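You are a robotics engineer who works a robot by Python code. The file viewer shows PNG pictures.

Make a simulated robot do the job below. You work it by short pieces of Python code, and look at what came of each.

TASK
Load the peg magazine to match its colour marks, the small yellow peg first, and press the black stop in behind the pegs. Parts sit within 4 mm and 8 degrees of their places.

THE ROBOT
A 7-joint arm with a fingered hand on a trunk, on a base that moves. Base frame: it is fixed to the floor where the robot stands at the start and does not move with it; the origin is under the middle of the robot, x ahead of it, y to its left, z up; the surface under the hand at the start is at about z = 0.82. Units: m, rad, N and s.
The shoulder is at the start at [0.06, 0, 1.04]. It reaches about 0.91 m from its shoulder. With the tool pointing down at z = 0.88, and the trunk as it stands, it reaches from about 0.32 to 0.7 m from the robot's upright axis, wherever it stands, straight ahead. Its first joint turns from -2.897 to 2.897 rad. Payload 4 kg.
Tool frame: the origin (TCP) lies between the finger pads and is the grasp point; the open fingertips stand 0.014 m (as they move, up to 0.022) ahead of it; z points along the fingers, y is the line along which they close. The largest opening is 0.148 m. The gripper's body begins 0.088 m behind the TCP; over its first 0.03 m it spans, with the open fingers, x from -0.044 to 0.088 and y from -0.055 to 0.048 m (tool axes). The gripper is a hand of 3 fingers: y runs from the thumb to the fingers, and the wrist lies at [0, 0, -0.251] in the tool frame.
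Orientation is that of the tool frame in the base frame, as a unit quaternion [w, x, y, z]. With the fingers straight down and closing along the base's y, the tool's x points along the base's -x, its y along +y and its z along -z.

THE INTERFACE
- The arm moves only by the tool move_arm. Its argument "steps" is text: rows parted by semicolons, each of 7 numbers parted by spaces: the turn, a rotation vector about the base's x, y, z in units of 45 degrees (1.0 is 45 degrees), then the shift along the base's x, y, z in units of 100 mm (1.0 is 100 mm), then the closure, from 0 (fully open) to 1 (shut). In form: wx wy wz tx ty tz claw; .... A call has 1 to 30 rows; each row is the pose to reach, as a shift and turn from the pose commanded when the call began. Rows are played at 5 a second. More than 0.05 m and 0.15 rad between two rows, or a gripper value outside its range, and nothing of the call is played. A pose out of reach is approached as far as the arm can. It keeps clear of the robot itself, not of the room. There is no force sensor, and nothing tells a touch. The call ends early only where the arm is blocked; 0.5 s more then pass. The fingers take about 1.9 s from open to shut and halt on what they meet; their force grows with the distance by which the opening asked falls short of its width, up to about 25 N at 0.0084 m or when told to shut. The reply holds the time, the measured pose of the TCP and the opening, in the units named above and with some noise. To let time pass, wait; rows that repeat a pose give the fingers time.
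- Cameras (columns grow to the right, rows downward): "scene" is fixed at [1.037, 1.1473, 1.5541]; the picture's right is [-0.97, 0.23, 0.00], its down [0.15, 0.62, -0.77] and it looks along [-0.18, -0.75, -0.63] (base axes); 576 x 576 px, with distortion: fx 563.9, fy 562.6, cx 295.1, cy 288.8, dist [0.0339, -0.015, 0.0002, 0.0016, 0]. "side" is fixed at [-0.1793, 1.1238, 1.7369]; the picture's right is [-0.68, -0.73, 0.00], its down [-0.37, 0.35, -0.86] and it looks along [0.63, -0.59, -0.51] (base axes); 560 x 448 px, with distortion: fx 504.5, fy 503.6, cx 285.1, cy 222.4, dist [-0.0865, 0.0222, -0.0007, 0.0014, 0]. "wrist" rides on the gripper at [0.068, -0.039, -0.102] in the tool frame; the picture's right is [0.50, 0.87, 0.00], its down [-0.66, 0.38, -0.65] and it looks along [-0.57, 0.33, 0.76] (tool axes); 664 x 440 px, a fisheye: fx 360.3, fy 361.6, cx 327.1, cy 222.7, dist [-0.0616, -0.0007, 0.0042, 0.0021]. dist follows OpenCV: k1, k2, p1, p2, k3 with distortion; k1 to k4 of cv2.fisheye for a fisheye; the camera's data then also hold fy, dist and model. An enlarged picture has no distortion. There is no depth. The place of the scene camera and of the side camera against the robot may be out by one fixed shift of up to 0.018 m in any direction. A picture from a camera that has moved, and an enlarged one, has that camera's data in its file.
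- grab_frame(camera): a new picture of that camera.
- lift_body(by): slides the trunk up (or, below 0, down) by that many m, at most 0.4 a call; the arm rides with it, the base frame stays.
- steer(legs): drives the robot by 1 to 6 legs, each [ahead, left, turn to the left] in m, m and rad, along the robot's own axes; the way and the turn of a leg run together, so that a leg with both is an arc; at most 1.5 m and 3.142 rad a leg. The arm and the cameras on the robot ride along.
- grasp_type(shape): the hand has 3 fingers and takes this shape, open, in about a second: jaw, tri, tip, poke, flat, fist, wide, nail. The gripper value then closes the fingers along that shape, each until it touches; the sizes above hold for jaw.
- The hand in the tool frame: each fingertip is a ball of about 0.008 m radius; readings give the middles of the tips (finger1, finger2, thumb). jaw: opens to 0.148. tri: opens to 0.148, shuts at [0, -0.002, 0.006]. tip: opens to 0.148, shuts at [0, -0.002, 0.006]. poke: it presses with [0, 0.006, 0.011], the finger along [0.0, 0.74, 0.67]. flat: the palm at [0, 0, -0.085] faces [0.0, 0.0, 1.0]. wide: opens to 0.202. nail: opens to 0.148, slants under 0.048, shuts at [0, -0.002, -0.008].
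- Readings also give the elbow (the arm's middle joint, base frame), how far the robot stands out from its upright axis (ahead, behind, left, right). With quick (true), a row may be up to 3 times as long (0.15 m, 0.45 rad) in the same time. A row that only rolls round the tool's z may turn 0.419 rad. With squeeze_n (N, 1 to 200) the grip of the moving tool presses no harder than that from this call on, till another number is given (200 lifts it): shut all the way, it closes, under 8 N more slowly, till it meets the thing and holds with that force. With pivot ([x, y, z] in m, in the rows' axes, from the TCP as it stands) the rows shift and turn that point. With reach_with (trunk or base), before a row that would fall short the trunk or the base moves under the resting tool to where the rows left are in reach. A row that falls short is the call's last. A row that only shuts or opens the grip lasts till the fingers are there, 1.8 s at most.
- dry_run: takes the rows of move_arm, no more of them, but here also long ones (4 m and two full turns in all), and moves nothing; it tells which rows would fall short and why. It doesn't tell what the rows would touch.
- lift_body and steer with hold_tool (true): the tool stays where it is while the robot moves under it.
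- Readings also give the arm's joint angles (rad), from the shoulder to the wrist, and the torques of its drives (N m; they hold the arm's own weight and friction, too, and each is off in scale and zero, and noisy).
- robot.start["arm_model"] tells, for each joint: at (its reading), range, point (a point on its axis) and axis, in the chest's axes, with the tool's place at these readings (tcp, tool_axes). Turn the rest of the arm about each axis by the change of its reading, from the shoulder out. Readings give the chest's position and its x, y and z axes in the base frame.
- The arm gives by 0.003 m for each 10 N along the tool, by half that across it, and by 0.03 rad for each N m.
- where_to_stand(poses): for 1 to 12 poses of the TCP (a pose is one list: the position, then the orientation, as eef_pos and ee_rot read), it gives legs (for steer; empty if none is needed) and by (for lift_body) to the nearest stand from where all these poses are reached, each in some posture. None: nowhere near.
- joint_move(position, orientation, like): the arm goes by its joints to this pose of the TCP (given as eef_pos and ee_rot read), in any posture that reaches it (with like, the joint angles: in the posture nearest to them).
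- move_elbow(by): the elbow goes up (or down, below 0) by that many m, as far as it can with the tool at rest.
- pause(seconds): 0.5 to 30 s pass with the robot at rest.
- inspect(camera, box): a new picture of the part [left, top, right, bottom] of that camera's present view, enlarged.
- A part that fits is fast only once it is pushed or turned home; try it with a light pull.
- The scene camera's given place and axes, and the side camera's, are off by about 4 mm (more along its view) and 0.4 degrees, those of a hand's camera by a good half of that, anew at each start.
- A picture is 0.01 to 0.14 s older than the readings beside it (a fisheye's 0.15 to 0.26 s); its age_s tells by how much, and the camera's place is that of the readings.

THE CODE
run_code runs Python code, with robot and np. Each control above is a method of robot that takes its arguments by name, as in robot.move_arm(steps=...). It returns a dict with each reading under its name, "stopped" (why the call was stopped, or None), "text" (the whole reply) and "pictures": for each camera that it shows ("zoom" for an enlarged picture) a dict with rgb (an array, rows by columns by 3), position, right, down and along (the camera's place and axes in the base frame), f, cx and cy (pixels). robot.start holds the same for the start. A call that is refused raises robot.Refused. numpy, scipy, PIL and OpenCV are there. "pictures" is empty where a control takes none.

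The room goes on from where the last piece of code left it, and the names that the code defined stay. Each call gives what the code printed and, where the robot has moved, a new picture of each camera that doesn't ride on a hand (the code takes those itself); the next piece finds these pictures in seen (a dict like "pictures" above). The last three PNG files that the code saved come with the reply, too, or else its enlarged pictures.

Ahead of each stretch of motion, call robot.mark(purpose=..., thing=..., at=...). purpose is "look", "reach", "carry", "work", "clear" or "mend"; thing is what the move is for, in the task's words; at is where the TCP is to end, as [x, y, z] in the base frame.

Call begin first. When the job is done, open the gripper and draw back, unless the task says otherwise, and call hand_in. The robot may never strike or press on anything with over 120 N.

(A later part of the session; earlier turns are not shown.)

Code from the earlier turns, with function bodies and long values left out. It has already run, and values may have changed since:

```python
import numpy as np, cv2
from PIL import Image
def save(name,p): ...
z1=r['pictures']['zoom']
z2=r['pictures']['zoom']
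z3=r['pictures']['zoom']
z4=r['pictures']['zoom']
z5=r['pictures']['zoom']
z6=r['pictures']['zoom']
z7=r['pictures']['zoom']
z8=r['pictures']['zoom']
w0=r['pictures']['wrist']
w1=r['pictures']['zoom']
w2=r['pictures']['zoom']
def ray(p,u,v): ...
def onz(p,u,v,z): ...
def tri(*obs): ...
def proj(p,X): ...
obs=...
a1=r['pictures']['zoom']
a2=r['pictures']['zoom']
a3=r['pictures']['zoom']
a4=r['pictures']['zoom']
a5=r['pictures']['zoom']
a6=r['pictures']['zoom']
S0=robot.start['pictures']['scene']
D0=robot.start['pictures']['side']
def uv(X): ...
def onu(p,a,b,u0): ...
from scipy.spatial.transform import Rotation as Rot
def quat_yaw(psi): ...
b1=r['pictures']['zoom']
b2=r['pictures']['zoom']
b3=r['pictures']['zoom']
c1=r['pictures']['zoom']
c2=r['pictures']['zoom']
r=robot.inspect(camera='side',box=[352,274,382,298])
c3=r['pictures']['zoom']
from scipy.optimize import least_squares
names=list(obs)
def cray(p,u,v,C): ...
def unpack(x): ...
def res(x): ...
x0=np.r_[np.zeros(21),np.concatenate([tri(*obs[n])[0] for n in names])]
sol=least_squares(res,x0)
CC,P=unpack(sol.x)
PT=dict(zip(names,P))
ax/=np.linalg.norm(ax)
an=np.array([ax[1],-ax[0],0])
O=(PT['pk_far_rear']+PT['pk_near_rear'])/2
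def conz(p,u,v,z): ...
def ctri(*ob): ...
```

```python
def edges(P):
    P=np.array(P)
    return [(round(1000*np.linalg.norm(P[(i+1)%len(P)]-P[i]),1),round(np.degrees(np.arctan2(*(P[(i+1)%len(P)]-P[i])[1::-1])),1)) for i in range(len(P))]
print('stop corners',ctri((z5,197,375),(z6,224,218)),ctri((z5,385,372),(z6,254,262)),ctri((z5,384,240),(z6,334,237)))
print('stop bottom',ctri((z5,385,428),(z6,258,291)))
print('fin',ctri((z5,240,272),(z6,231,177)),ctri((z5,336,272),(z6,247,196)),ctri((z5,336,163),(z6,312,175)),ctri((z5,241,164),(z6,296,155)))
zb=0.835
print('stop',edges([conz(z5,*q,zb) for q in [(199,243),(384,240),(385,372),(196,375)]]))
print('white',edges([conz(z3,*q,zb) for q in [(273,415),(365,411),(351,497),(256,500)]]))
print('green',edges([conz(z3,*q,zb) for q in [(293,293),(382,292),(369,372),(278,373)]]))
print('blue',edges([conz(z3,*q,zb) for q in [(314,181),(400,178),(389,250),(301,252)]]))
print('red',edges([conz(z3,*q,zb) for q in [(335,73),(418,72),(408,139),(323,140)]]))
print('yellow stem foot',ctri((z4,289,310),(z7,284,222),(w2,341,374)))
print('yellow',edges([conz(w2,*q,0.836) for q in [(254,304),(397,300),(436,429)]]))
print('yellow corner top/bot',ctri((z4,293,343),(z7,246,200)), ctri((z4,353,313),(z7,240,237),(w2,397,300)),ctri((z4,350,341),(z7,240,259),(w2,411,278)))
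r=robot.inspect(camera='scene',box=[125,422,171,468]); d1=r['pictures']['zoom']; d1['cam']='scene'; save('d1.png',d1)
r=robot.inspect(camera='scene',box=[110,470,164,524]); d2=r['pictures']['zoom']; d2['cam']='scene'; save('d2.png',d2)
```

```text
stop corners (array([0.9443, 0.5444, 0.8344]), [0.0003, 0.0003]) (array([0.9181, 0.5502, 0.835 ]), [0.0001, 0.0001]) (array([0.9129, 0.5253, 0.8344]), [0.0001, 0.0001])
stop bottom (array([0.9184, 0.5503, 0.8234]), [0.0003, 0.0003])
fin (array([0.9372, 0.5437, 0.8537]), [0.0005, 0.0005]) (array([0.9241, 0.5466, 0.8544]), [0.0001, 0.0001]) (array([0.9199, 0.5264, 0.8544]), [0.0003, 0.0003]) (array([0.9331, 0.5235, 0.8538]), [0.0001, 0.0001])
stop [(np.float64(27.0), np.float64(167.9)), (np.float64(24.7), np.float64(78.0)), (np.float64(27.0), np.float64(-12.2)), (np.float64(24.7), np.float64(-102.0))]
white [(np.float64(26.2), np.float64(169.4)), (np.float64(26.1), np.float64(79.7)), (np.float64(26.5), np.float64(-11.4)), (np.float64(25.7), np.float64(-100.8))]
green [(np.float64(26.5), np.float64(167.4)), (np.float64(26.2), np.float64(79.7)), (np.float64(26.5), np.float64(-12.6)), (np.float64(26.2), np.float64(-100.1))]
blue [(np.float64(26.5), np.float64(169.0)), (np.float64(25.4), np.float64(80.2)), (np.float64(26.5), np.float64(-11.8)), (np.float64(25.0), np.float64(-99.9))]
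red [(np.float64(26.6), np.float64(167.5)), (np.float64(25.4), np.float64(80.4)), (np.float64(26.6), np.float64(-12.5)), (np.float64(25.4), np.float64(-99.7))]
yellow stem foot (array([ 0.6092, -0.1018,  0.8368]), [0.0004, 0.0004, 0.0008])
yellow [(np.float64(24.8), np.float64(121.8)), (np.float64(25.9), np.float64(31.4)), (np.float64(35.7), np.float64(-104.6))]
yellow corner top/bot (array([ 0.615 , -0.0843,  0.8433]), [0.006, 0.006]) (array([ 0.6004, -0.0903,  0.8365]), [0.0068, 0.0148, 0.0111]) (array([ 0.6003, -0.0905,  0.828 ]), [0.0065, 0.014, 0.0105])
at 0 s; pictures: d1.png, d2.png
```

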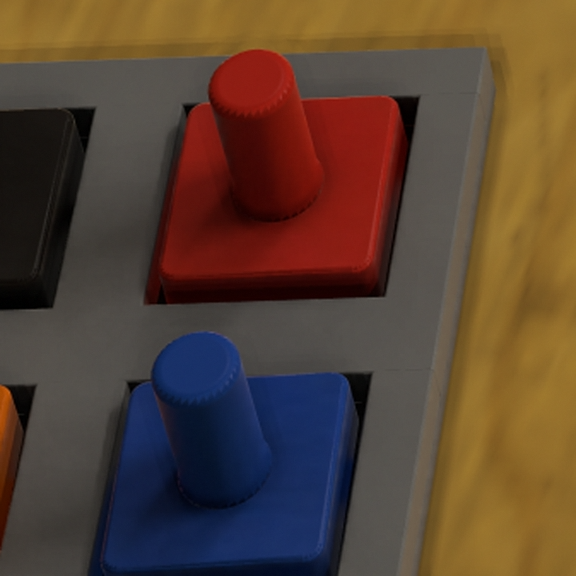

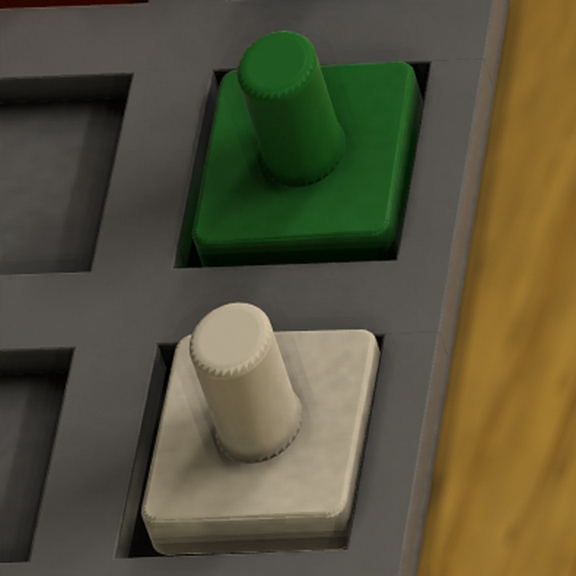

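```python
RD=Rot.from_quat([0,1,0,0])
def Rz(deg): return Rot.from_euler('z',deg,degrees=True)
def tool(deg): return Rz(deg)*RD
def camR(p): return np.stack([p['right'],p['down'],p['along']],1)
# nominal mount
_r=np.array([0.5,np.sqrt(3)/2,0]); _el=np.arctan2(0.7569,0.6536)
_a=np.array([-np.sqrt(3)/2*np.cos(_el),0.5*np.cos(_el),np.sin(_el)]); _d=np.cross(_a,_r)
RCT=np.stack([_r,_d,_a],1); PCT=np.array([0.068,-0.03926,-0.102])
def toolpose(p):
    R=Rot.from_matrix(camR(p)@RCT.T); return np.array(p['position'])-R.apply(PCT),R
def show_pose(p):
    t,R=toolpose(p); e=(R*RD.inv()).as_euler('zyx',degrees=True); print('tcp',t,'yaw,tiltY,tiltX',e.round(2)); return t,R
show_pose(w0)
CMD={'p':toolpose(w0)[0].copy(),'R':tool(0),'c':0.0}
def rows_text(poses):
    out=[]
    for p,R,c in poses:
        w=(R*CMD['R'].inv()).as_rotvec()/(np.pi/4); t=(np.array(p)-CMD['p'])*10
        out.append(' '.join('%.5f'%x for x in [*w,*t,c]))
    return '; '.join(out)
def check(poses):
    pp,pR=CMD['p'],CMD['R']; m=[0,0]
    for p,R,c in poses:
        m[0]=max(m[0],np.linalg.norm(np.array(p)-pp)); m[1]=max(m[1],(R*pR.inv()).magnitude()); pp,pR=np.array(p),R
    return m
LAST={}
def play(poses,**kw):
    m=check(poses); assert m[0]<0.0499 and m[1]<0.1499 and len(poses)<=30,(m,len(poses))
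    r=robot.move_arm(steps=rows_text(poses),**kw)
    CMD['p'],CMD['R'],CMD['c']=np.array(poses[-1][0],float),poses[-1][1],poses[-1][2]
    LAST['r']=r
    print({k:r.get(k) for k in('stopped','time_s','eef_pos','ee_rot','grip_width','joint angles','joint torques','fingertips')})
    return r
def ease(s): return 0.5*s+0.5*(s*s*(3-2*s)) if False else s*s*(3-2*s)*0.7+0.3*s
def bez(ctrl,s):
    c=[np.array(x,float) for x in ctrl]
    while len(c)>1: c=[a*(1-s)+b*s for a,b in zip(c[:-1],c[1:])]
    return c[0]
def curve(ctrl,R1,c1,n,R0=None,c0=None,rot_span=(0,1),c_span=(0,1)):
    R0=CMD['R'] if R0 is None else R0; c0=CMD['c'] if c0 is None else c0
    ss=np.linspace(0,1,400); pts=np.array([bez(ctrl,s) for s in ss]); L=np.r_[0,np.cumsum(np.linalg.norm(np.diff(pts,axis=0),axis=1))]+ss*1e-9
    w=(R1*R0.inv()).as_rotvec(); out=[]
    for i in range(1,n+1):
        t=i/n; s=np.interp(ease(t)*L[-1],L,ss)
        tr=ease(np.clip((t-rot_span[0])/(rot_span[1]-rot_span[0]),0,1)); tc=np.clip((t-c_span[0])/(c_span[1]-c_span[0]),0,1)
        out.append((bez(ctrl,s),Rot.from_rotvec(w*tr)*R0,c0+(c1-c0)*tc))
    return out
def line(p1,n,R1=None,c1=None,p0=None,R0=None,c0=None):
    R0=CMD['R'] if R0 is None else R0; c0=CMD['c'] if c0 is None else c0
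    return curve([CMD['p'] if p0 is None else p0,p1],R0 if R1 is None else R1,c0 if c1 is None else c1,n,R0=R0,c0=c0)
def wshot(name=None,box=None):
    r=robot.grab_frame(camera='wrist') if box is None else robot.inspect(camera='wrist',box=[int(b) for b in box])
    p=r['pictures']['wrist' if box is None else 'zoom']; p['cam']='wrist'
    if name: save(name,p)
    return p
def zshot(cam,X,half,name=None):
    base={'scene':S0,'side':D0}.get(cam) or wshot()
    u,v=proj(base,np.array(X,float))[0]; H,W=base['rgb'].shape[:2]
    l=int(np.clip(round(u-half),0,W-2*half)); t=int(np.clip(round(v-half),0,H-2*half))
    p=robot.inspect(camera=cam,box=[l,t,l+2*half,t+2*half])['pictures']['zoom']; p['cam']=cam
    if name: save(name,p)
    return p
H1=np.array([0.609,-0.1016,0.897])
path=curve([CMD['p'],[0.55,-0.02,1.11],[0.618,-0.088,1.06],H1],tool(-92),0.78,19,rot_span=(0,0.85),c_span=(0,0.55))
print(check(path)); print(robot.dry_run(steps=rows_text(path))['text'])
robot.mark(purpose='reach',thing='small yellow peg',at=[0.609,-0.1016,0.855])
r=play(path)
y0=wshot('y0.png'); show_pose(y0)
y1=zshot('wrist',PT['yp']-[0,0,0.01],55,'y1.png')
y2=zshot('scene',PT['yp']+[0,0,0.05],48,'y2.png')
```

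```text
tcp [ 0.3958 -0.0261  1.1131] yaw,tiltY,tiltX [0.05 0.   0.  ]
[np.float64(0.02612364221445406), 0.13380024130833892]
every row is in reach
fingertips at the last pose, as now bent (base frame): [[0.652, -0.033, 0.891], [0.647, -0.175, 0.891], [0.526, -0.099, 0.891]]
{'stopped': None, 'time_s': 4.2, 'eef_pos': [0.609, -0.1032, 0.8965], 'ee_rot': [0.001, 0.718, 0.696, 0.002], 'grip_width': 0.0324, 'joint angles': [0.014, 0.756, -0.284, 1.312, 0.22, 1.101, -0.29], 'joint torques': [0.24, -17.93, -1.54, -5.78, 0.06, -0.01, -0.04], 'fingertips': [[0.0211, 0.0119, 0.0055], [-0.0213, 0.0117, 0.0045], [0.0005, -0.0245, 0.0053]]}
tcp [ 0.6092 -0.1018  0.8958] yaw,tiltY,tiltX [-91.93  -0.1   -0.05]
at 4 s; pictures: scene, side, y0.png, y1.png, y2.png
```

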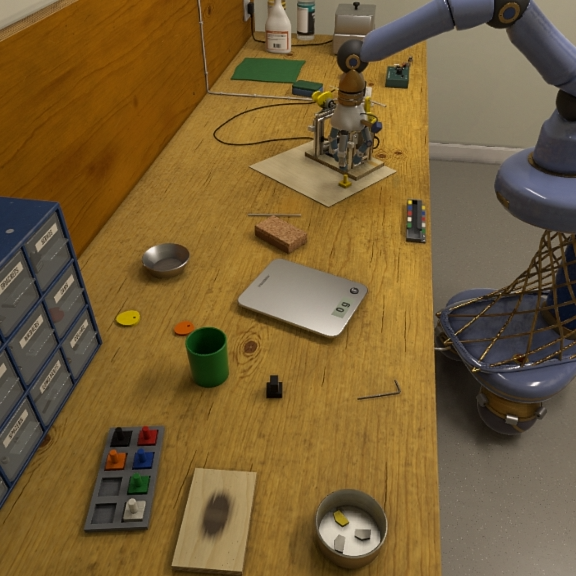

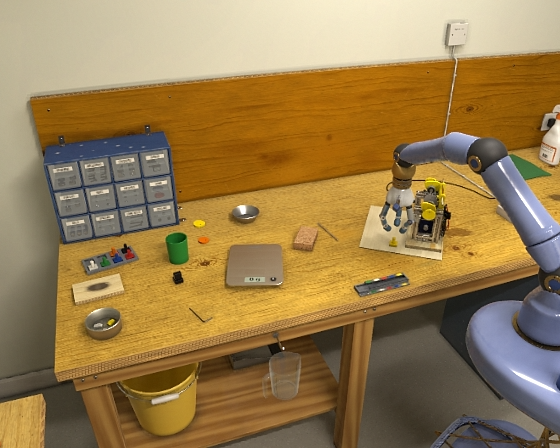

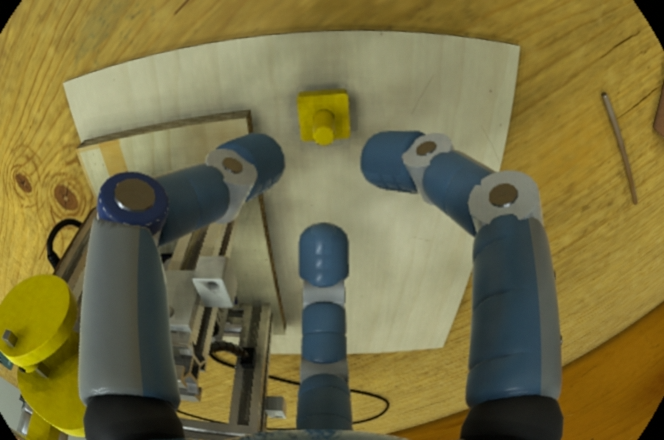

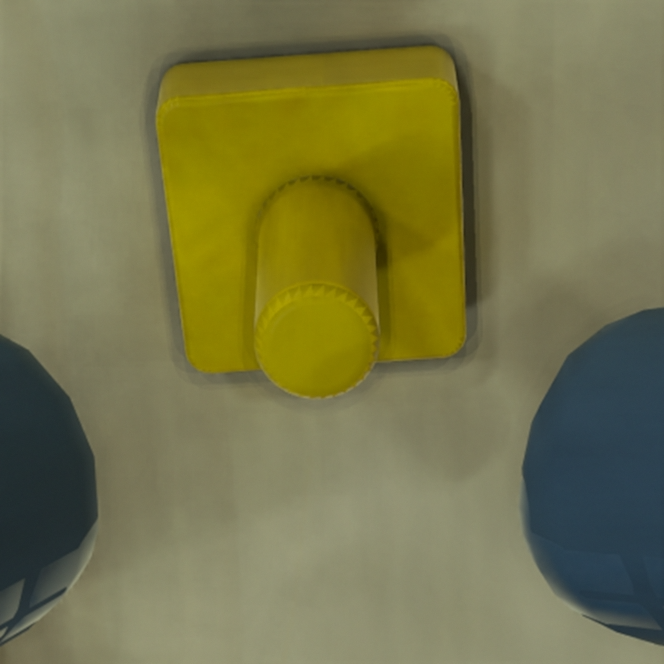

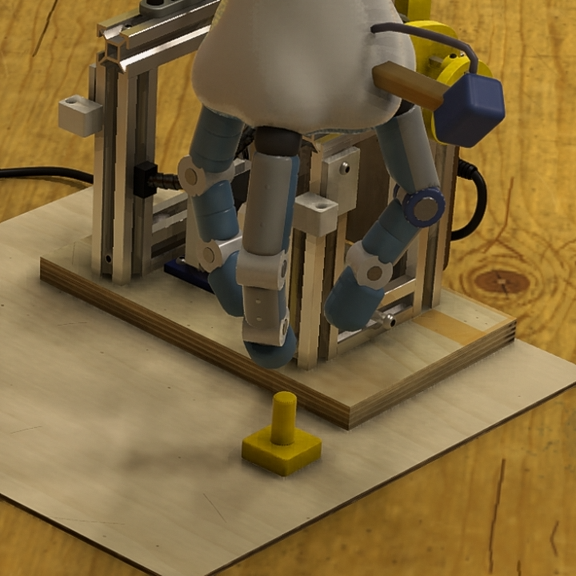

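```python
print('top',tri((y1,316,340),(w2,310,431)), ctri((y1,316,340),(z4,293,243),(z7,290,172)))
print('board',tri((y0,249,119),(w2,305,169)))
for z in (0.832,0.836):
    Q=[onz(y1,*q,z) for q in [(155,99),(461,77),(467,356),(187,375)]]; print(z,np.mean(Q,0),edges(Q))
for z in (0.852,0.856): print(onz(y1,316,340,z))
y3=wshot('y3.png',[225,95,425,295])
def draw(p,polys,name,scale=1):
    im=np.ascontiguousarray(np.asarray(p['rgb']).astype(np.uint8).copy())
    if scale!=1: im=cv2.resize(im,None,fx=scale,fy=scale,interpolation=cv2.INTER_CUBIC)
    for P,col in polys:
        q=(proj(p,np.array(P,float))+0.5)*scale-0.5
        cv2.polylines(im,[np.round(q*16).astype(np.int32)],True,col,1,cv2.LINE_AA,4)
    Image.fromarray(im).save(name)
def sph(p,C,r):
    d=C-np.array(p['position']); d/=np.linalg.norm(d); a=np.cross(d,[0,0,1.]); a/=np.linalg.norm(a); b=np.cross(d,a)
    return [C+r*(a*np.cos(t)+b*np.sin(t)) for t in np.linspace(0,2*np.pi,40)]
t,R=toolpose(y3); rr=0.0243
tips=[t+R.apply([rr*np.cos(a),rr*np.sin(a),0.0057]) for a in np.radians([30,150,-90])]
draw(y3,[(sph(y3,c,0.008),(255,0,0)) for c in tips],'y3.png')
y4=zshot('side',PT['yp']+[0,0,0.04],40,'y4.png')
```

```text
top (array([ 0.6068, -0.0995,  0.8562]), [0.0026, 0.0026]) (array([ 0.6075, -0.0985,  0.8576]), [0.003, 0.0025, 0.0009])
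board (array([ 0.573 , -0.116 ,  0.8365]), [0.002, 0.002])
0.832 [ 0.6063 -0.099   0.832 ] [(np.float64(25.5), np.float64(32.2)), (np.float64(25.4), np.float64(-58.3)), (np.float64(25.7), np.float64(-147.7)), (np.float64(25.5), np.float64(121.3))]
0.836 [ 0.6055 -0.0974  0.836 ] [(np.float64(24.9), np.float64(32.2)), (np.float64(24.8), np.float64(-58.3)), (np.float64(25.1), np.float64(-147.7)), (np.float64(24.9), np.float64(121.3))]
[ 0.6063 -0.0989  0.852 ]
[ 0.6053 -0.0971  0.856 ]
at 4 s; pictures: y3.png, y4.png
```

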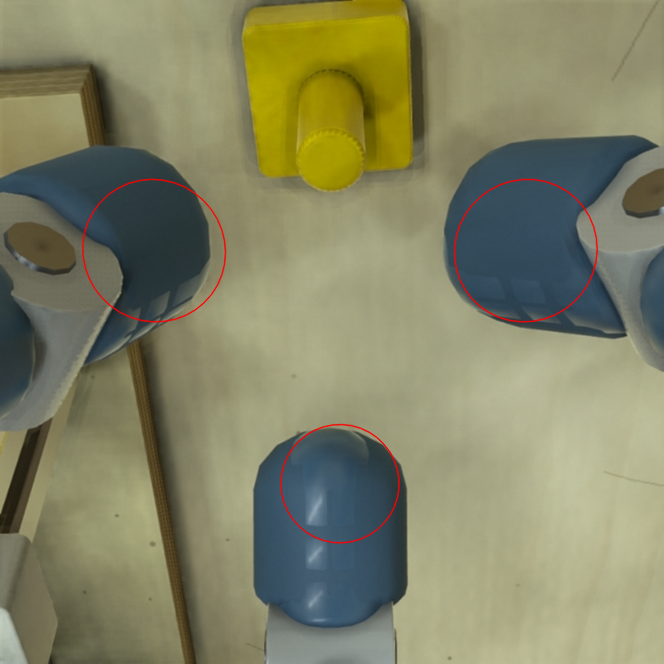

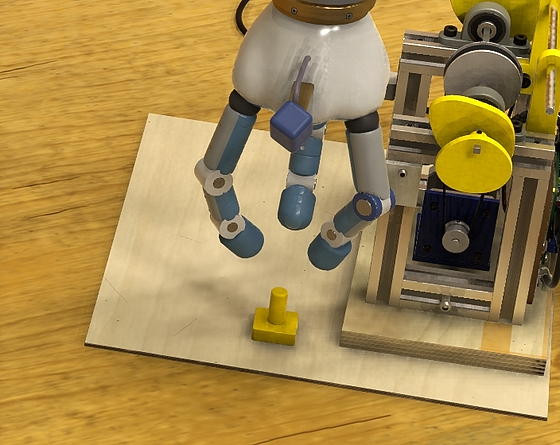

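```python
obs['yp']=[(z4,293,243),(z7,290,172),(w2,310,431),(y1,316,340),(y2,285,398),(y4,279,292)]
obs['board']=[(a6,342,488),(a5,166,362),(y2,349,409),(y3,90,81),(w2,305,169)]
obs['matc1']=[(y0,519,46),(w0,238,221),(z4,130,547),(y4,85,343)]
obs['matc2']=[(y0,64,84),(w0,211,36),(a6,536,461),(y4,548,414)]
obs['th_d']=[(y2,375,273),(y4,333,234),(y3,40,246)]
obs['th_m']=[(y2,424,207),(y4,369,206),(y0,129,194)]
obs['f1_d']=[(y4,226,229),(y0,426,148)]
obs['f1_m']=[(y4,218,181),(y0,503,194)]
def cpose(p,C):
    c=C[p['cam']]; R=camR(p); o=np.array(p['position'],float)
    if p['cam']=='wrist': return o+R@c[:3], R@Rot.from_rotvec(c[3:]).as_matrix()
    return o+c[:3], Rot.from_rotvec(c[3:]).as_matrix()@R
def corr(p,C=None):
    o,R=cpose(p,C or CC); q=dict(p); q['position']=o; q['right'],q['down'],q['along']=R.T; return q
def cray(p,u,v,C):
    o,d=ray(p,u,v); o2,R2=cpose(p,C); return o2,R2@camR(p).T@d
tY,RY=toolpose(y3)
def bundle(extra=None):
    global names
    names=list(obs)
    loc={n:[(p,camR(p).T@ray(p,u,v)[1],max(1.5/p['f'] if 'dist' not in p else 0.7/p['f'],0.0002)) for p,u,v in obs[n]] for n in names}
    def res(x):
        C,P=unpack(x); out=[x[:3]/0.008,x[3:6]/0.003,x[6:9]/0.004,x[9:12]/0.003,x[12:15]/0.004,x[15:18]/np.array([0.0013,0.0013,0.0025]),x[18:21]/0.0025]
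        cache={}
        for n,X in zip(names,P):
            for p,dl,s in loc[n]:
                if id(p) not in cache: cache[id(p)]=cpose(p,C)
                o,R=cache[id(p)]; d=R@dl; rng=(X-o)@d; e=(X-o)-d*rng; out.append(e/np.hypot(s*rng,0.0002))
        g=lambda n:P[names.index(n)]
        out.append([(g(n)[2]-g('blue')[2])/0.0003 for n in('black','red','orange','green','white')])
        out.append([(g(n)[2]-g('tr')[2])/0.0002 for n in('ty','tb','tw','tg')])
        tl=lambda n:RY.inv().apply(g(n)-tY)
        M=np.eye(3)-2*np.outer(_r,_r)
        out.append((M@tl('th_d')-tl('f1_d'))/0.0005); out.append((M@tl('th_m')-tl('f1_m'))/0.0007)
        if extra: out+=extra(C,g)
        return np.concatenate(out)
    x0=np.r_[np.zeros(21),np.concatenate([tri(*obs[n])[0] for n in names])]
    sol=least_squares(res,x0,loss='soft_l1',x_scale=0.001); C,P=unpack(sol.x); print(sol.cost,C)
    return C,dict(zip(names,P))
CC,PT=bundle()
for n in ('yp','board','matc1','matc2','ty','tg','ly','plate_bot','pk_far_rear','pk_near_rear','blue','stop'): print(n,PT[n],ctri(*obs[n])[1])
for n in ('th_d','f1_d','th_m','f1_m'): print(n,RY.inv().apply(PT[n]-tY),ctri(*obs[n])[1])
for p,nm in((y2,'y2.png'),(y3,'y3.png'),(y4,'y4.png')):
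    q=corr(p); draw(q,[(sph(q,c,0.008),(255,0,0)) for c in tips],nm)
```

```text
59.044173280414114 {'scene': array([-0.0006,  0.0057,  0.0065,  0.0063, -0.0033,  0.0029]), 'side': array([-0.0013,  0.0102,  0.0058, -0.0014,  0.0022,  0.0029]), 'wrist': array([0.0015, 0.0005, 0.0037, 0.0076, 0.003 , 0.002 ])}
yp [ 0.609  -0.0992  0.8492] [0.0006, 0.0003, 0.0006, 0.0003, 0.0004, 0.0006]
board [ 0.5738 -0.1148  0.8306] [0.0008, 0.0011, 0.0005, 0.0019, 0.0002]
matc1 [ 0.6797 -0.0078  0.8182] [0.0007, 0.0009, 0.0007, 0.0007]
matc2 [ 0.4482 -0.1436  0.8184] [0.0008, 0.0012, 0.0007, 0.0017]
ty [0.4854 0.0401 0.833 ] [0.0003, 0.0003, 0.0005]
tg [0.526  0.1363 0.8331] [0.0003, 0.0003, 0.0003]
ly [0.4537 0.0533 0.8205] [0.0003, 0.0003, 0.0003]
plate_bot [0.5076 0.1928 0.8171] [0.0005, 0.0005]
pk_far_rear [0.5434 0.174  0.8272] [0.0004, 0.0004, 0.0001]
pk_near_rear [0.5183 0.1845 0.8274] [0.0003, 0.0003, 0.0004]
blue [1.1468 0.63   0.8493] [0.0002, 0.0002]
stop [0.9295 0.5406 0.8484] [0.0002, 0.0002]
th_d [ 0.0059 -0.0342 -0.0098] [0.001, 0.0004, 0.0006]
f1_d [ 0.0391  0.0126 -0.0096] [0.0009, 0.0009]
th_m [ 0.0062 -0.0551 -0.0387] [0.0002, 0.0006, 0.0007]
f1_m [ 0.0492  0.0205 -0.0384] [0.0004, 0.0004]
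at 4 s; pictures: y2.png, y3.png, y4.png
```

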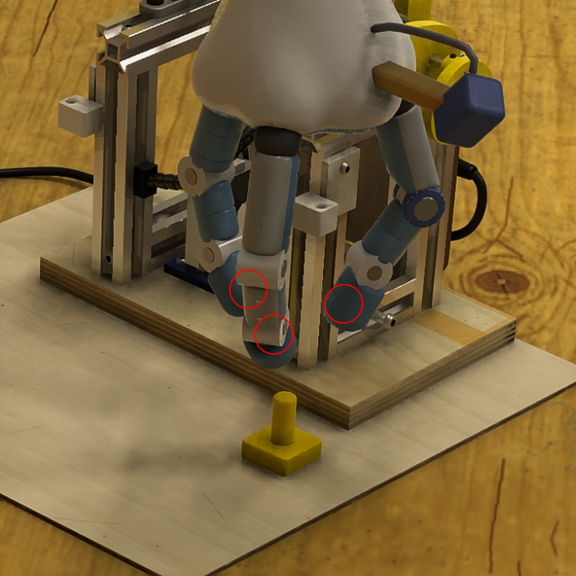

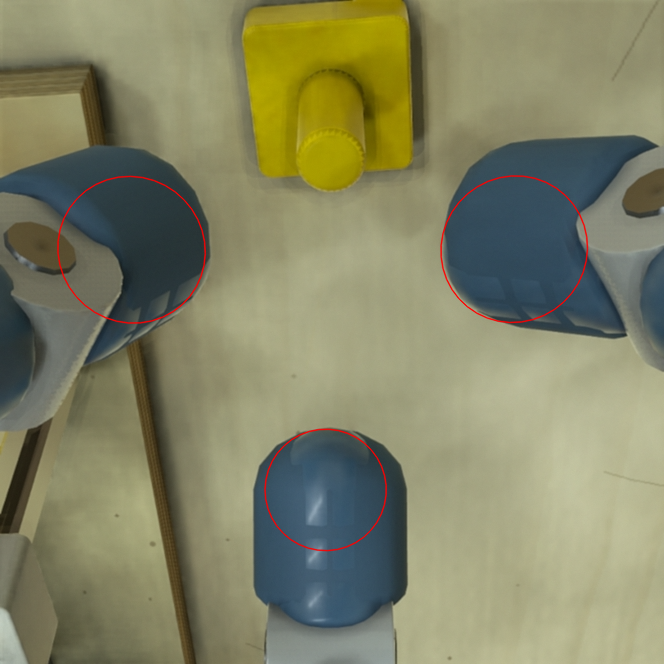

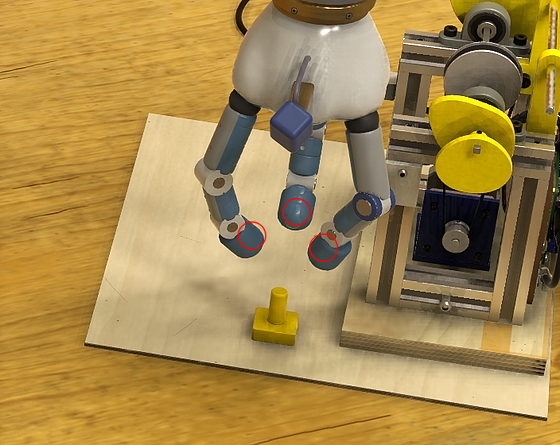

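```python
r=play(line([0.6077,-0.0990,0.8520],5,c1=0.84))
y5=wshot('y5.png',[262,125,392,255]); tY5,RY5=show_pose(y5)
y6=zshot('side',PT['yp']+[0,0,0.03],40,'y6.png')
y7=zshot('scene',PT['yp']+[0,0,0.02],36,'y7.png')
```

```text
{'stopped': None, 'time_s': 5.7, 'eef_pos': [0.6059, -0.0999, 0.8525], 'ee_rot': [0.001, 0.719, 0.695, 0.002], 'grip_width': 0.025, 'joint angles': [0.016, 0.805, -0.267, 1.367, 0.23, 0.998, -0.295], 'joint torques': [0.21, -18.16, -1.54, -5.5, 0.04, 0.01, -0.02], 'fingertips': [[0.0157, 0.01, 0.0046], [-0.0161, 0.0093, 0.0046], [0.0001, -0.0199, 0.004]]}
tcp [ 0.6083 -0.0991  0.852 ] yaw,tiltY,tiltX [-92.02  -0.26   0.12]
at 6 s; pictures: scene, side, y5.png, y6.png, y7.png
```

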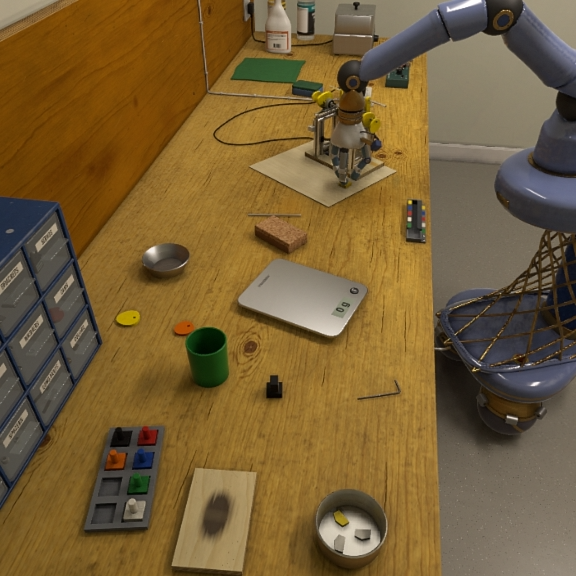

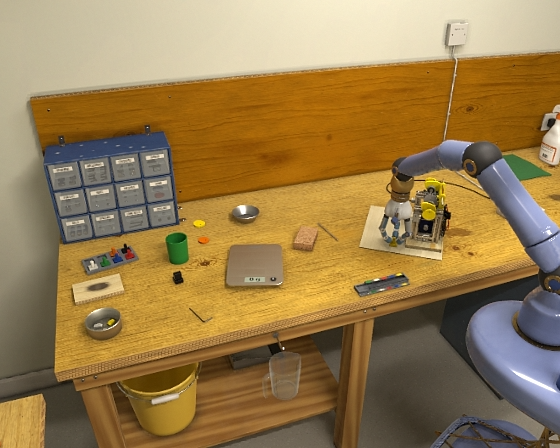

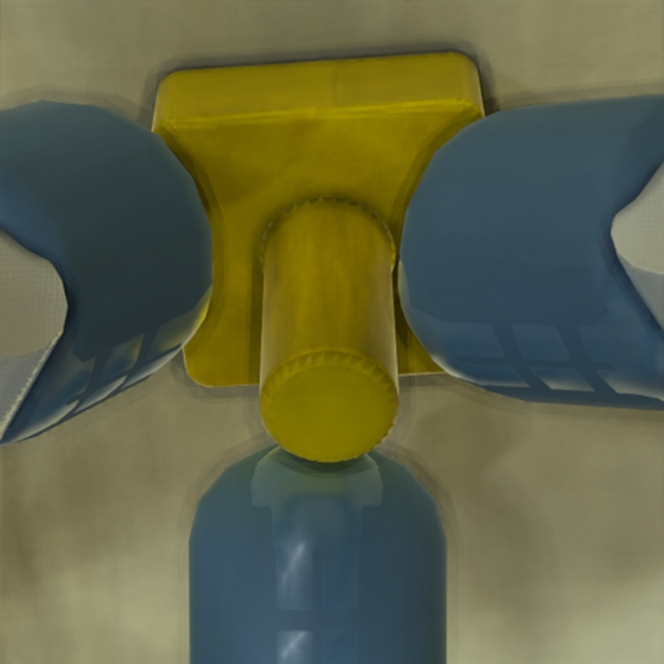

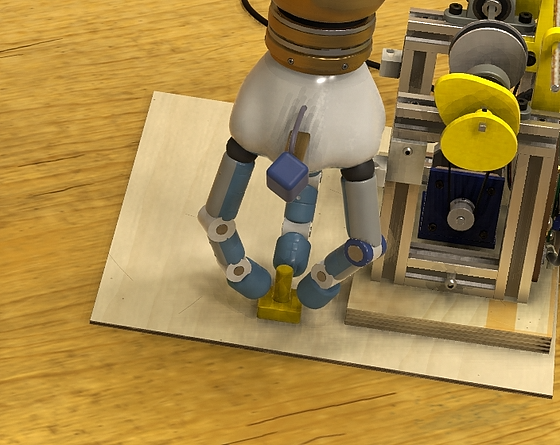

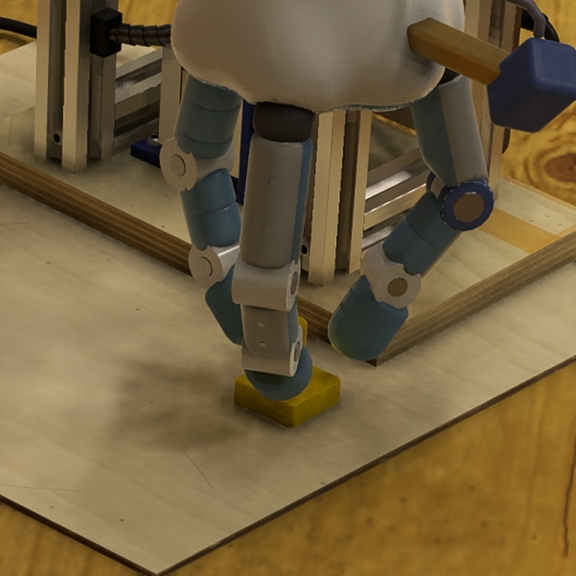

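```python
print('top',tri((y1,316,340),(y5,329,406)), ctri((y1,316,340),(y5,329,406)))
print('corner',tri((y1,187,375),(y5,193,388)),tri((y1,155,99),(y5,150,126)),tri((y1,461,77),(y5,485,102)))
tips5=[tY5+RY5.apply(t) for t in r['fingertips']]
for p,nm in((y5,'y5.png'),(y6,'y6.png'),(y7,'y7.png')):
    q=corr(p); draw(q,[(sph(q,c,0.008),(255,0,0)) for c in tips5],nm)
print('th_d now',ctri((y7,398,288),(y6,320,279)),'before',ctri((y2,375,273),(y4,333,234)))
print('th_m now',ctri((y7,467,208),(y6,362,252)),'before',ctri((y2,424,207),(y4,369,206)))
```

```text
top (array([ 0.6053, -0.0956,  0.8585]), [0.0007, 0.0007]) (array([ 0.6069, -0.0944,  0.859 ]), [0.0007, 0.0007])
corner (array([ 0.6019, -0.1135,  0.8376]), [0.0009, 0.0009]) (array([ 0.5887, -0.0918,  0.8395]), [0.0007, 0.0007]) (array([ 0.6087, -0.0781,  0.8415]), [0.0006, 0.0006])
th_d now (array([ 0.5773, -0.0897,  0.8615]), [0.001, 0.001]) before (array([ 0.5747, -0.0944,  0.906 ]), [0.0006, 0.0006])
th_m now (array([ 0.555 , -0.0939,  0.8869]), [0.001, 0.001]) before (array([ 0.5547, -0.0957,  0.9331]), [0.0006, 0.0006])
at 6 s; pictures: y5.png, y6.png, y7.png
```

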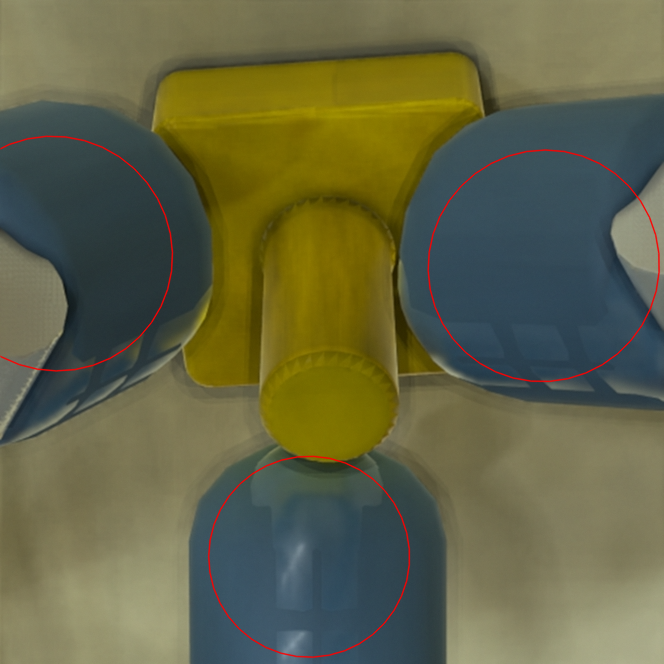

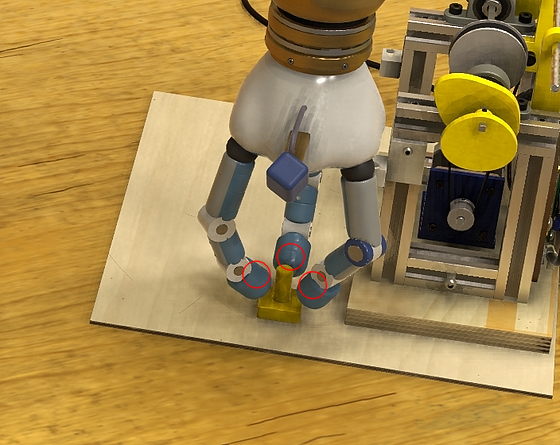

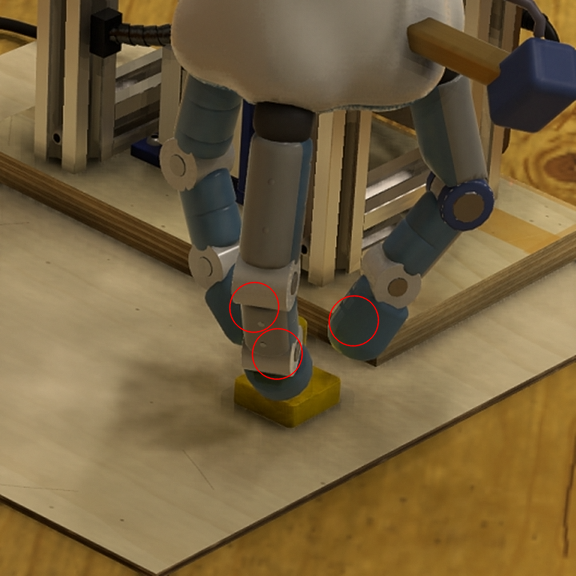

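```python
def setpose(p,t,R):
    if 'raw' not in p: p['raw']={k:np.array(p[k]) for k in('position','right','down','along')}
    # zoom pictures share the axes of the full one
    p['position']=np.array(t)+R.apply(PCT); M=R.as_matrix()@RCT; p['right'],p['down'],p['along']=M.T
for p in (w0,w1,w2,c1,b3): setpose(p,[0.3958,-0.0261,1.1131],tool(0))
for p in (y0,y1,y3): setpose(p,H1,tool(-92))
setpose(y5,CMD['p'],CMD['R'])
print('top',tri((y1,316,340),(y5,329,406)), ctri((y1,316,340),(y5,329,406)))
print('corner',tri((y1,187,375),(y5,193,388)),tri((y1,155,99),(y5,150,126)),tri((y1,461,77),(y5,485,102)))
# relative position from apparent size only
def rel_fit(p,pts,model,x0):
    def rs(x):
        Rr=Rot.from_rotvec([0,0,x[3]]); return (proj(p,x[:3]+Rr.apply(model))-np.array(pts)).ravel()
    s=least_squares(rs,x0,x_scale=0.001); return s.x[:3],np.degrees(s.x[3]),np.abs(s.fun).max()
for a in (0.0128,0.013):
    mod=np.array([[-a,a,0],[a,a,0],[a,-a,0],[-a,-a,0],[0,0,0.02]])
    print(a,rel_fit(y1,[(155,99),(461,77),(467,356),(187,375),(316,340)],mod,[0.607,-0.099,0.831,0.55]))
    print(a,rel_fit(y5,[(150,126),(485,102),(193,388),(329,406)],mod[[0,1,3,4]],[0.607,-0.099,0.831,0.55]))
```

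```text
top (array([ 0.6059, -0.0973,  0.8557]), [0.0006, 0.0006]) (array([ 0.6081, -0.0973,  0.8539]), [0.0005, 0.0005])
corner (array([ 0.6022, -0.1154,  0.8347]), [0.0007, 0.0007]) (array([ 0.5887, -0.0931,  0.8369]), [0.0005, 0.0005]) (array([ 0.6095, -0.0795,  0.8376]), [0.0004, 0.0004])
0.0128 (array([ 0.6061, -0.0989,  0.8327]), np.float64(31.809701026316354), np.float64(1.763024979764424))
0.0128 (array([ 0.6075, -0.0991,  0.8325]), np.float64(32.315238540982826), np.float64(1.6166460939043645))
0.013 (array([ 0.6066, -0.0999,  0.8303]), np.float64(31.809657402252476), np.float64(1.7973721492575692))
0.013 (array([ 0.608 , -0.1001,  0.831 ]), np.float64(32.29460992116574), np.float64(2.5509444544136386))
at 6 s; pictures: none, as the robot has not moved
```

```python
G1=np.array([0.6084,-0.0988,0.8505])
r=play([(G1,CMD['R'],0.86),(G1,CMD['R'],1.0)],squeeze_n=18)
def W(name=None,box=None):
    p=wshot(name,box); setpose(p,CMD['p'],CMD['R']); return p
y8=W('y8.png',[262,125,392,255])
y9=zshot('side',PT['yp']+[0,0,0.01],24,'y9.png')
```

```text
{'stopped': None, 'time_s': 7.3, 'eef_pos': [0.6072, -0.0994, 0.8514], 'ee_rot': [0.001, 0.718, 0.696, 0.002], 'grip_width': 0.0084, 'joint angles': [0.017, 0.81, -0.267, 1.361, 0.232, 0.997, -0.295], 'joint torques': [0.18, -17.71, -1.61, -5.76, 0.04, 0.08, -0.02], 'fingertips': [[0.0077, 0.0055, 0.0052], [-0.0088, 0.005, 0.0049], [0.0001, -0.0101, 0.006]]}
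at 7 s; pictures: scene, side, y8.png, y9.png
```

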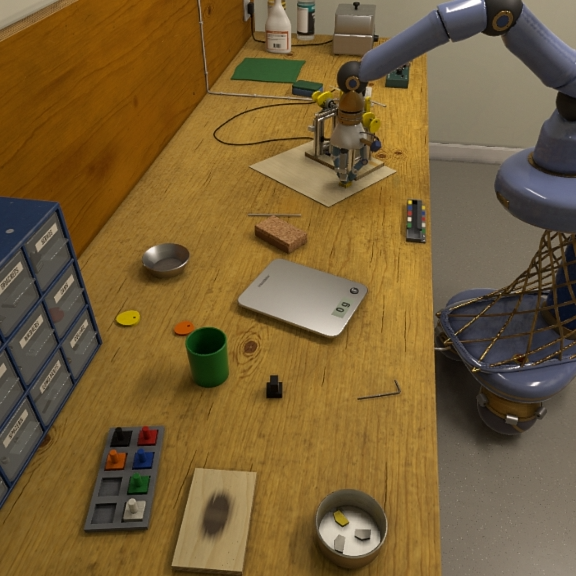

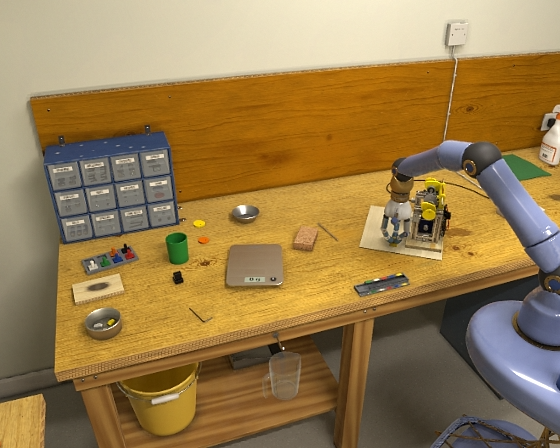

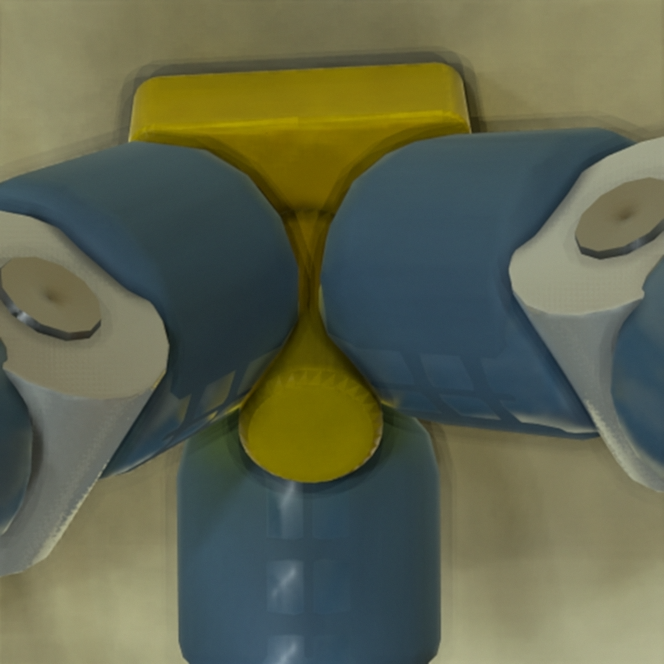

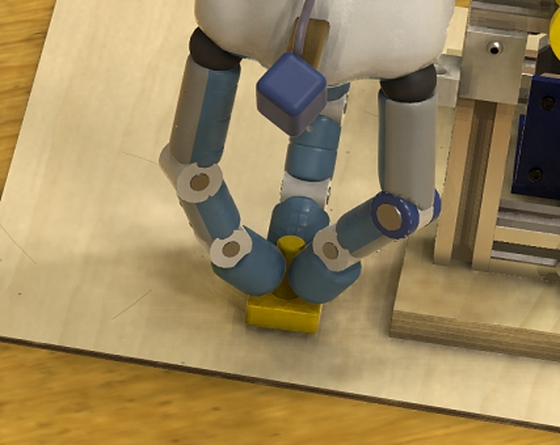

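```python
HP=np.array([0.525,0.163,0.873])
path=curve([G1,G1+[0.003,0.004,0.075],HP+[0,0,0.06],HP],tool(-57),1.0,15,rot_span=(0.25,0.9))
print(check(path))
robot.mark(purpose='carry',thing='small yellow peg',at=[0.525,0.163,0.852])
r=play(path)
p0=W('p0.png'); p1=W('p1.png',[250,70,410,230]); p2=zshot('scene',[0.525,0.163,0.84],30,'p2.png')
```

```text
[np.float64(0.02818310804855143), 0.08430741469140611]
{'stopped': None, 'time_s': 10.8, 'eef_pos': [0.5259, 0.1616, 0.8721], 'ee_rot': [-0.002, 0.477, 0.879, 0.002], 'grip_width': 0.0082, 'joint angles': [-0.422, 0.595, -0.122, 1.66, 0.094, 0.892, -0.314], 'joint torques': [0.55, -15.69, -0.64, -5.25, 0.1, -0.02, -0.05], 'fingertips': [[0.0077, 0.0055, 0.0052], [-0.0088, 0.005, 0.0049], [0.0001, -0.0101, 0.006]]}
at 11 s; pictures: scene, side, p0.png, p1.png, p2.png
```

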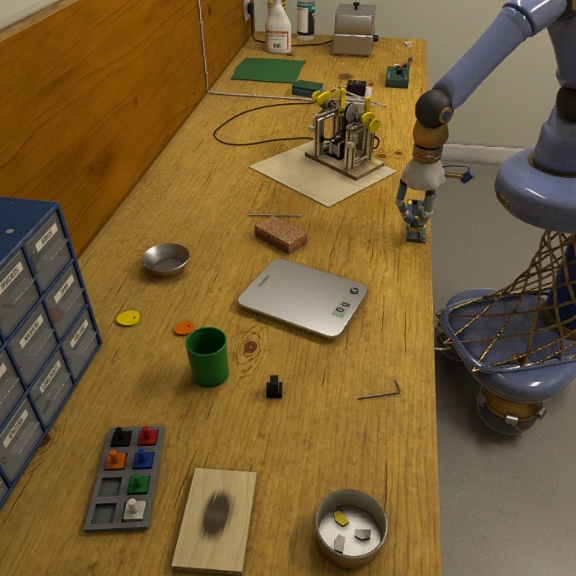

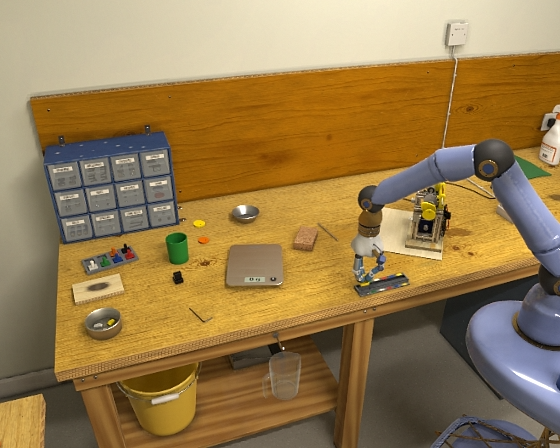

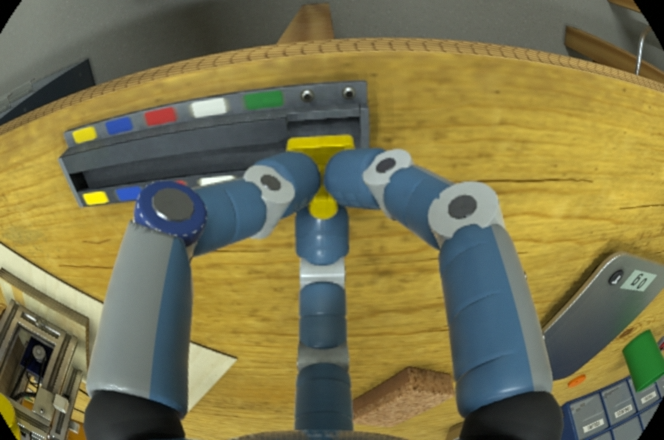

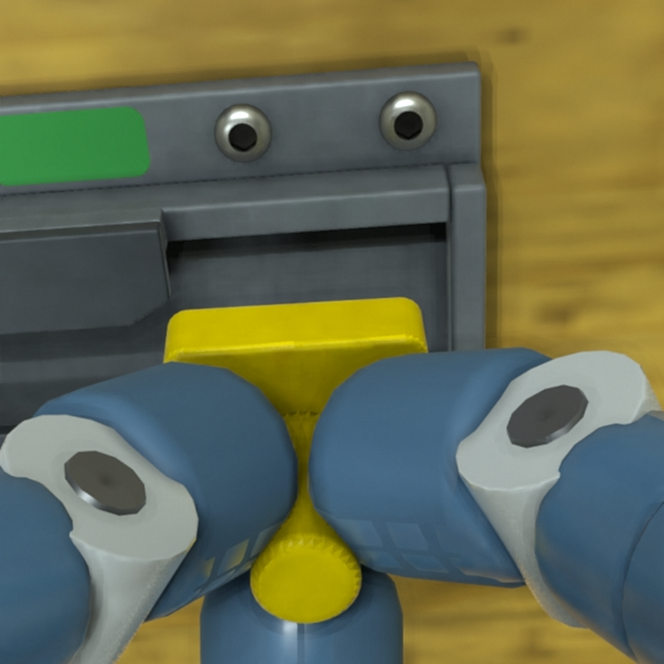

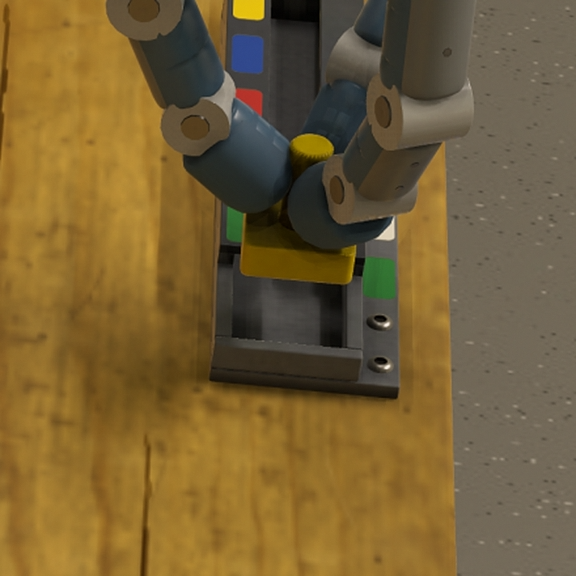

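```python
ax=(PT['tg']-PT['ty'])+(PT['lg']-PT['ly']); ax[2]=0; ax/=np.linalg.norm(ax); an=np.array([ax[1],-ax[0],0]); ez=np.array([0,0,1.])
O=(PT['pk_far_rear']+PT['pk_near_rear'])/2; MAG=np.degrees(np.arctan2(ax[1],ax[0])); print(MAG,O)
def m(X): X=np.array(X)-O; return np.round(1000*np.array([X@an,X@ax,X[2]]),2)
def M(a,s,z): return O+(a*an+s*ax+z*ez)/1000
for n in ('ty','tg','ly','lg','pk_far_rear','pk_near_rear','out_far_rear','out_near_rear','lip_far','lip_near','plate_top','plate_bot'): print(n,m(PT[n]))
p3=zshot('scene',M(0,-5,8),16,'p3.png'); p4=zshot('side',M(0,-12,10),16,'p4.png')
p5=W('p5.png',[270,85,380,195])
```

```text
67.15470412491706 [0.5309 0.1792 0.8273]
ty [  12.17 -145.92    5.7 ]
tg [ 12.19 -41.5    5.75]
ly [ -22.18 -146.     -6.82]
lg [-22.21 -41.53  -6.56]
pk_far_rear [13.63  0.01 -0.13]
pk_near_rear [-13.63  -0.01   0.13]
out_far_rear [17.17  3.66 -0.11]
out_near_rear [-16.91   3.58  -0.2 ]
lip_far [ 17.19 -31.08   5.33]
lip_near [-16.8  -30.89   5.57]
plate_top [-26.59   3.46  -7.3 ]
plate_bot [-26.76   3.47 -10.22]
at 11 s; pictures: p3.png, p4.png, p5.png
```

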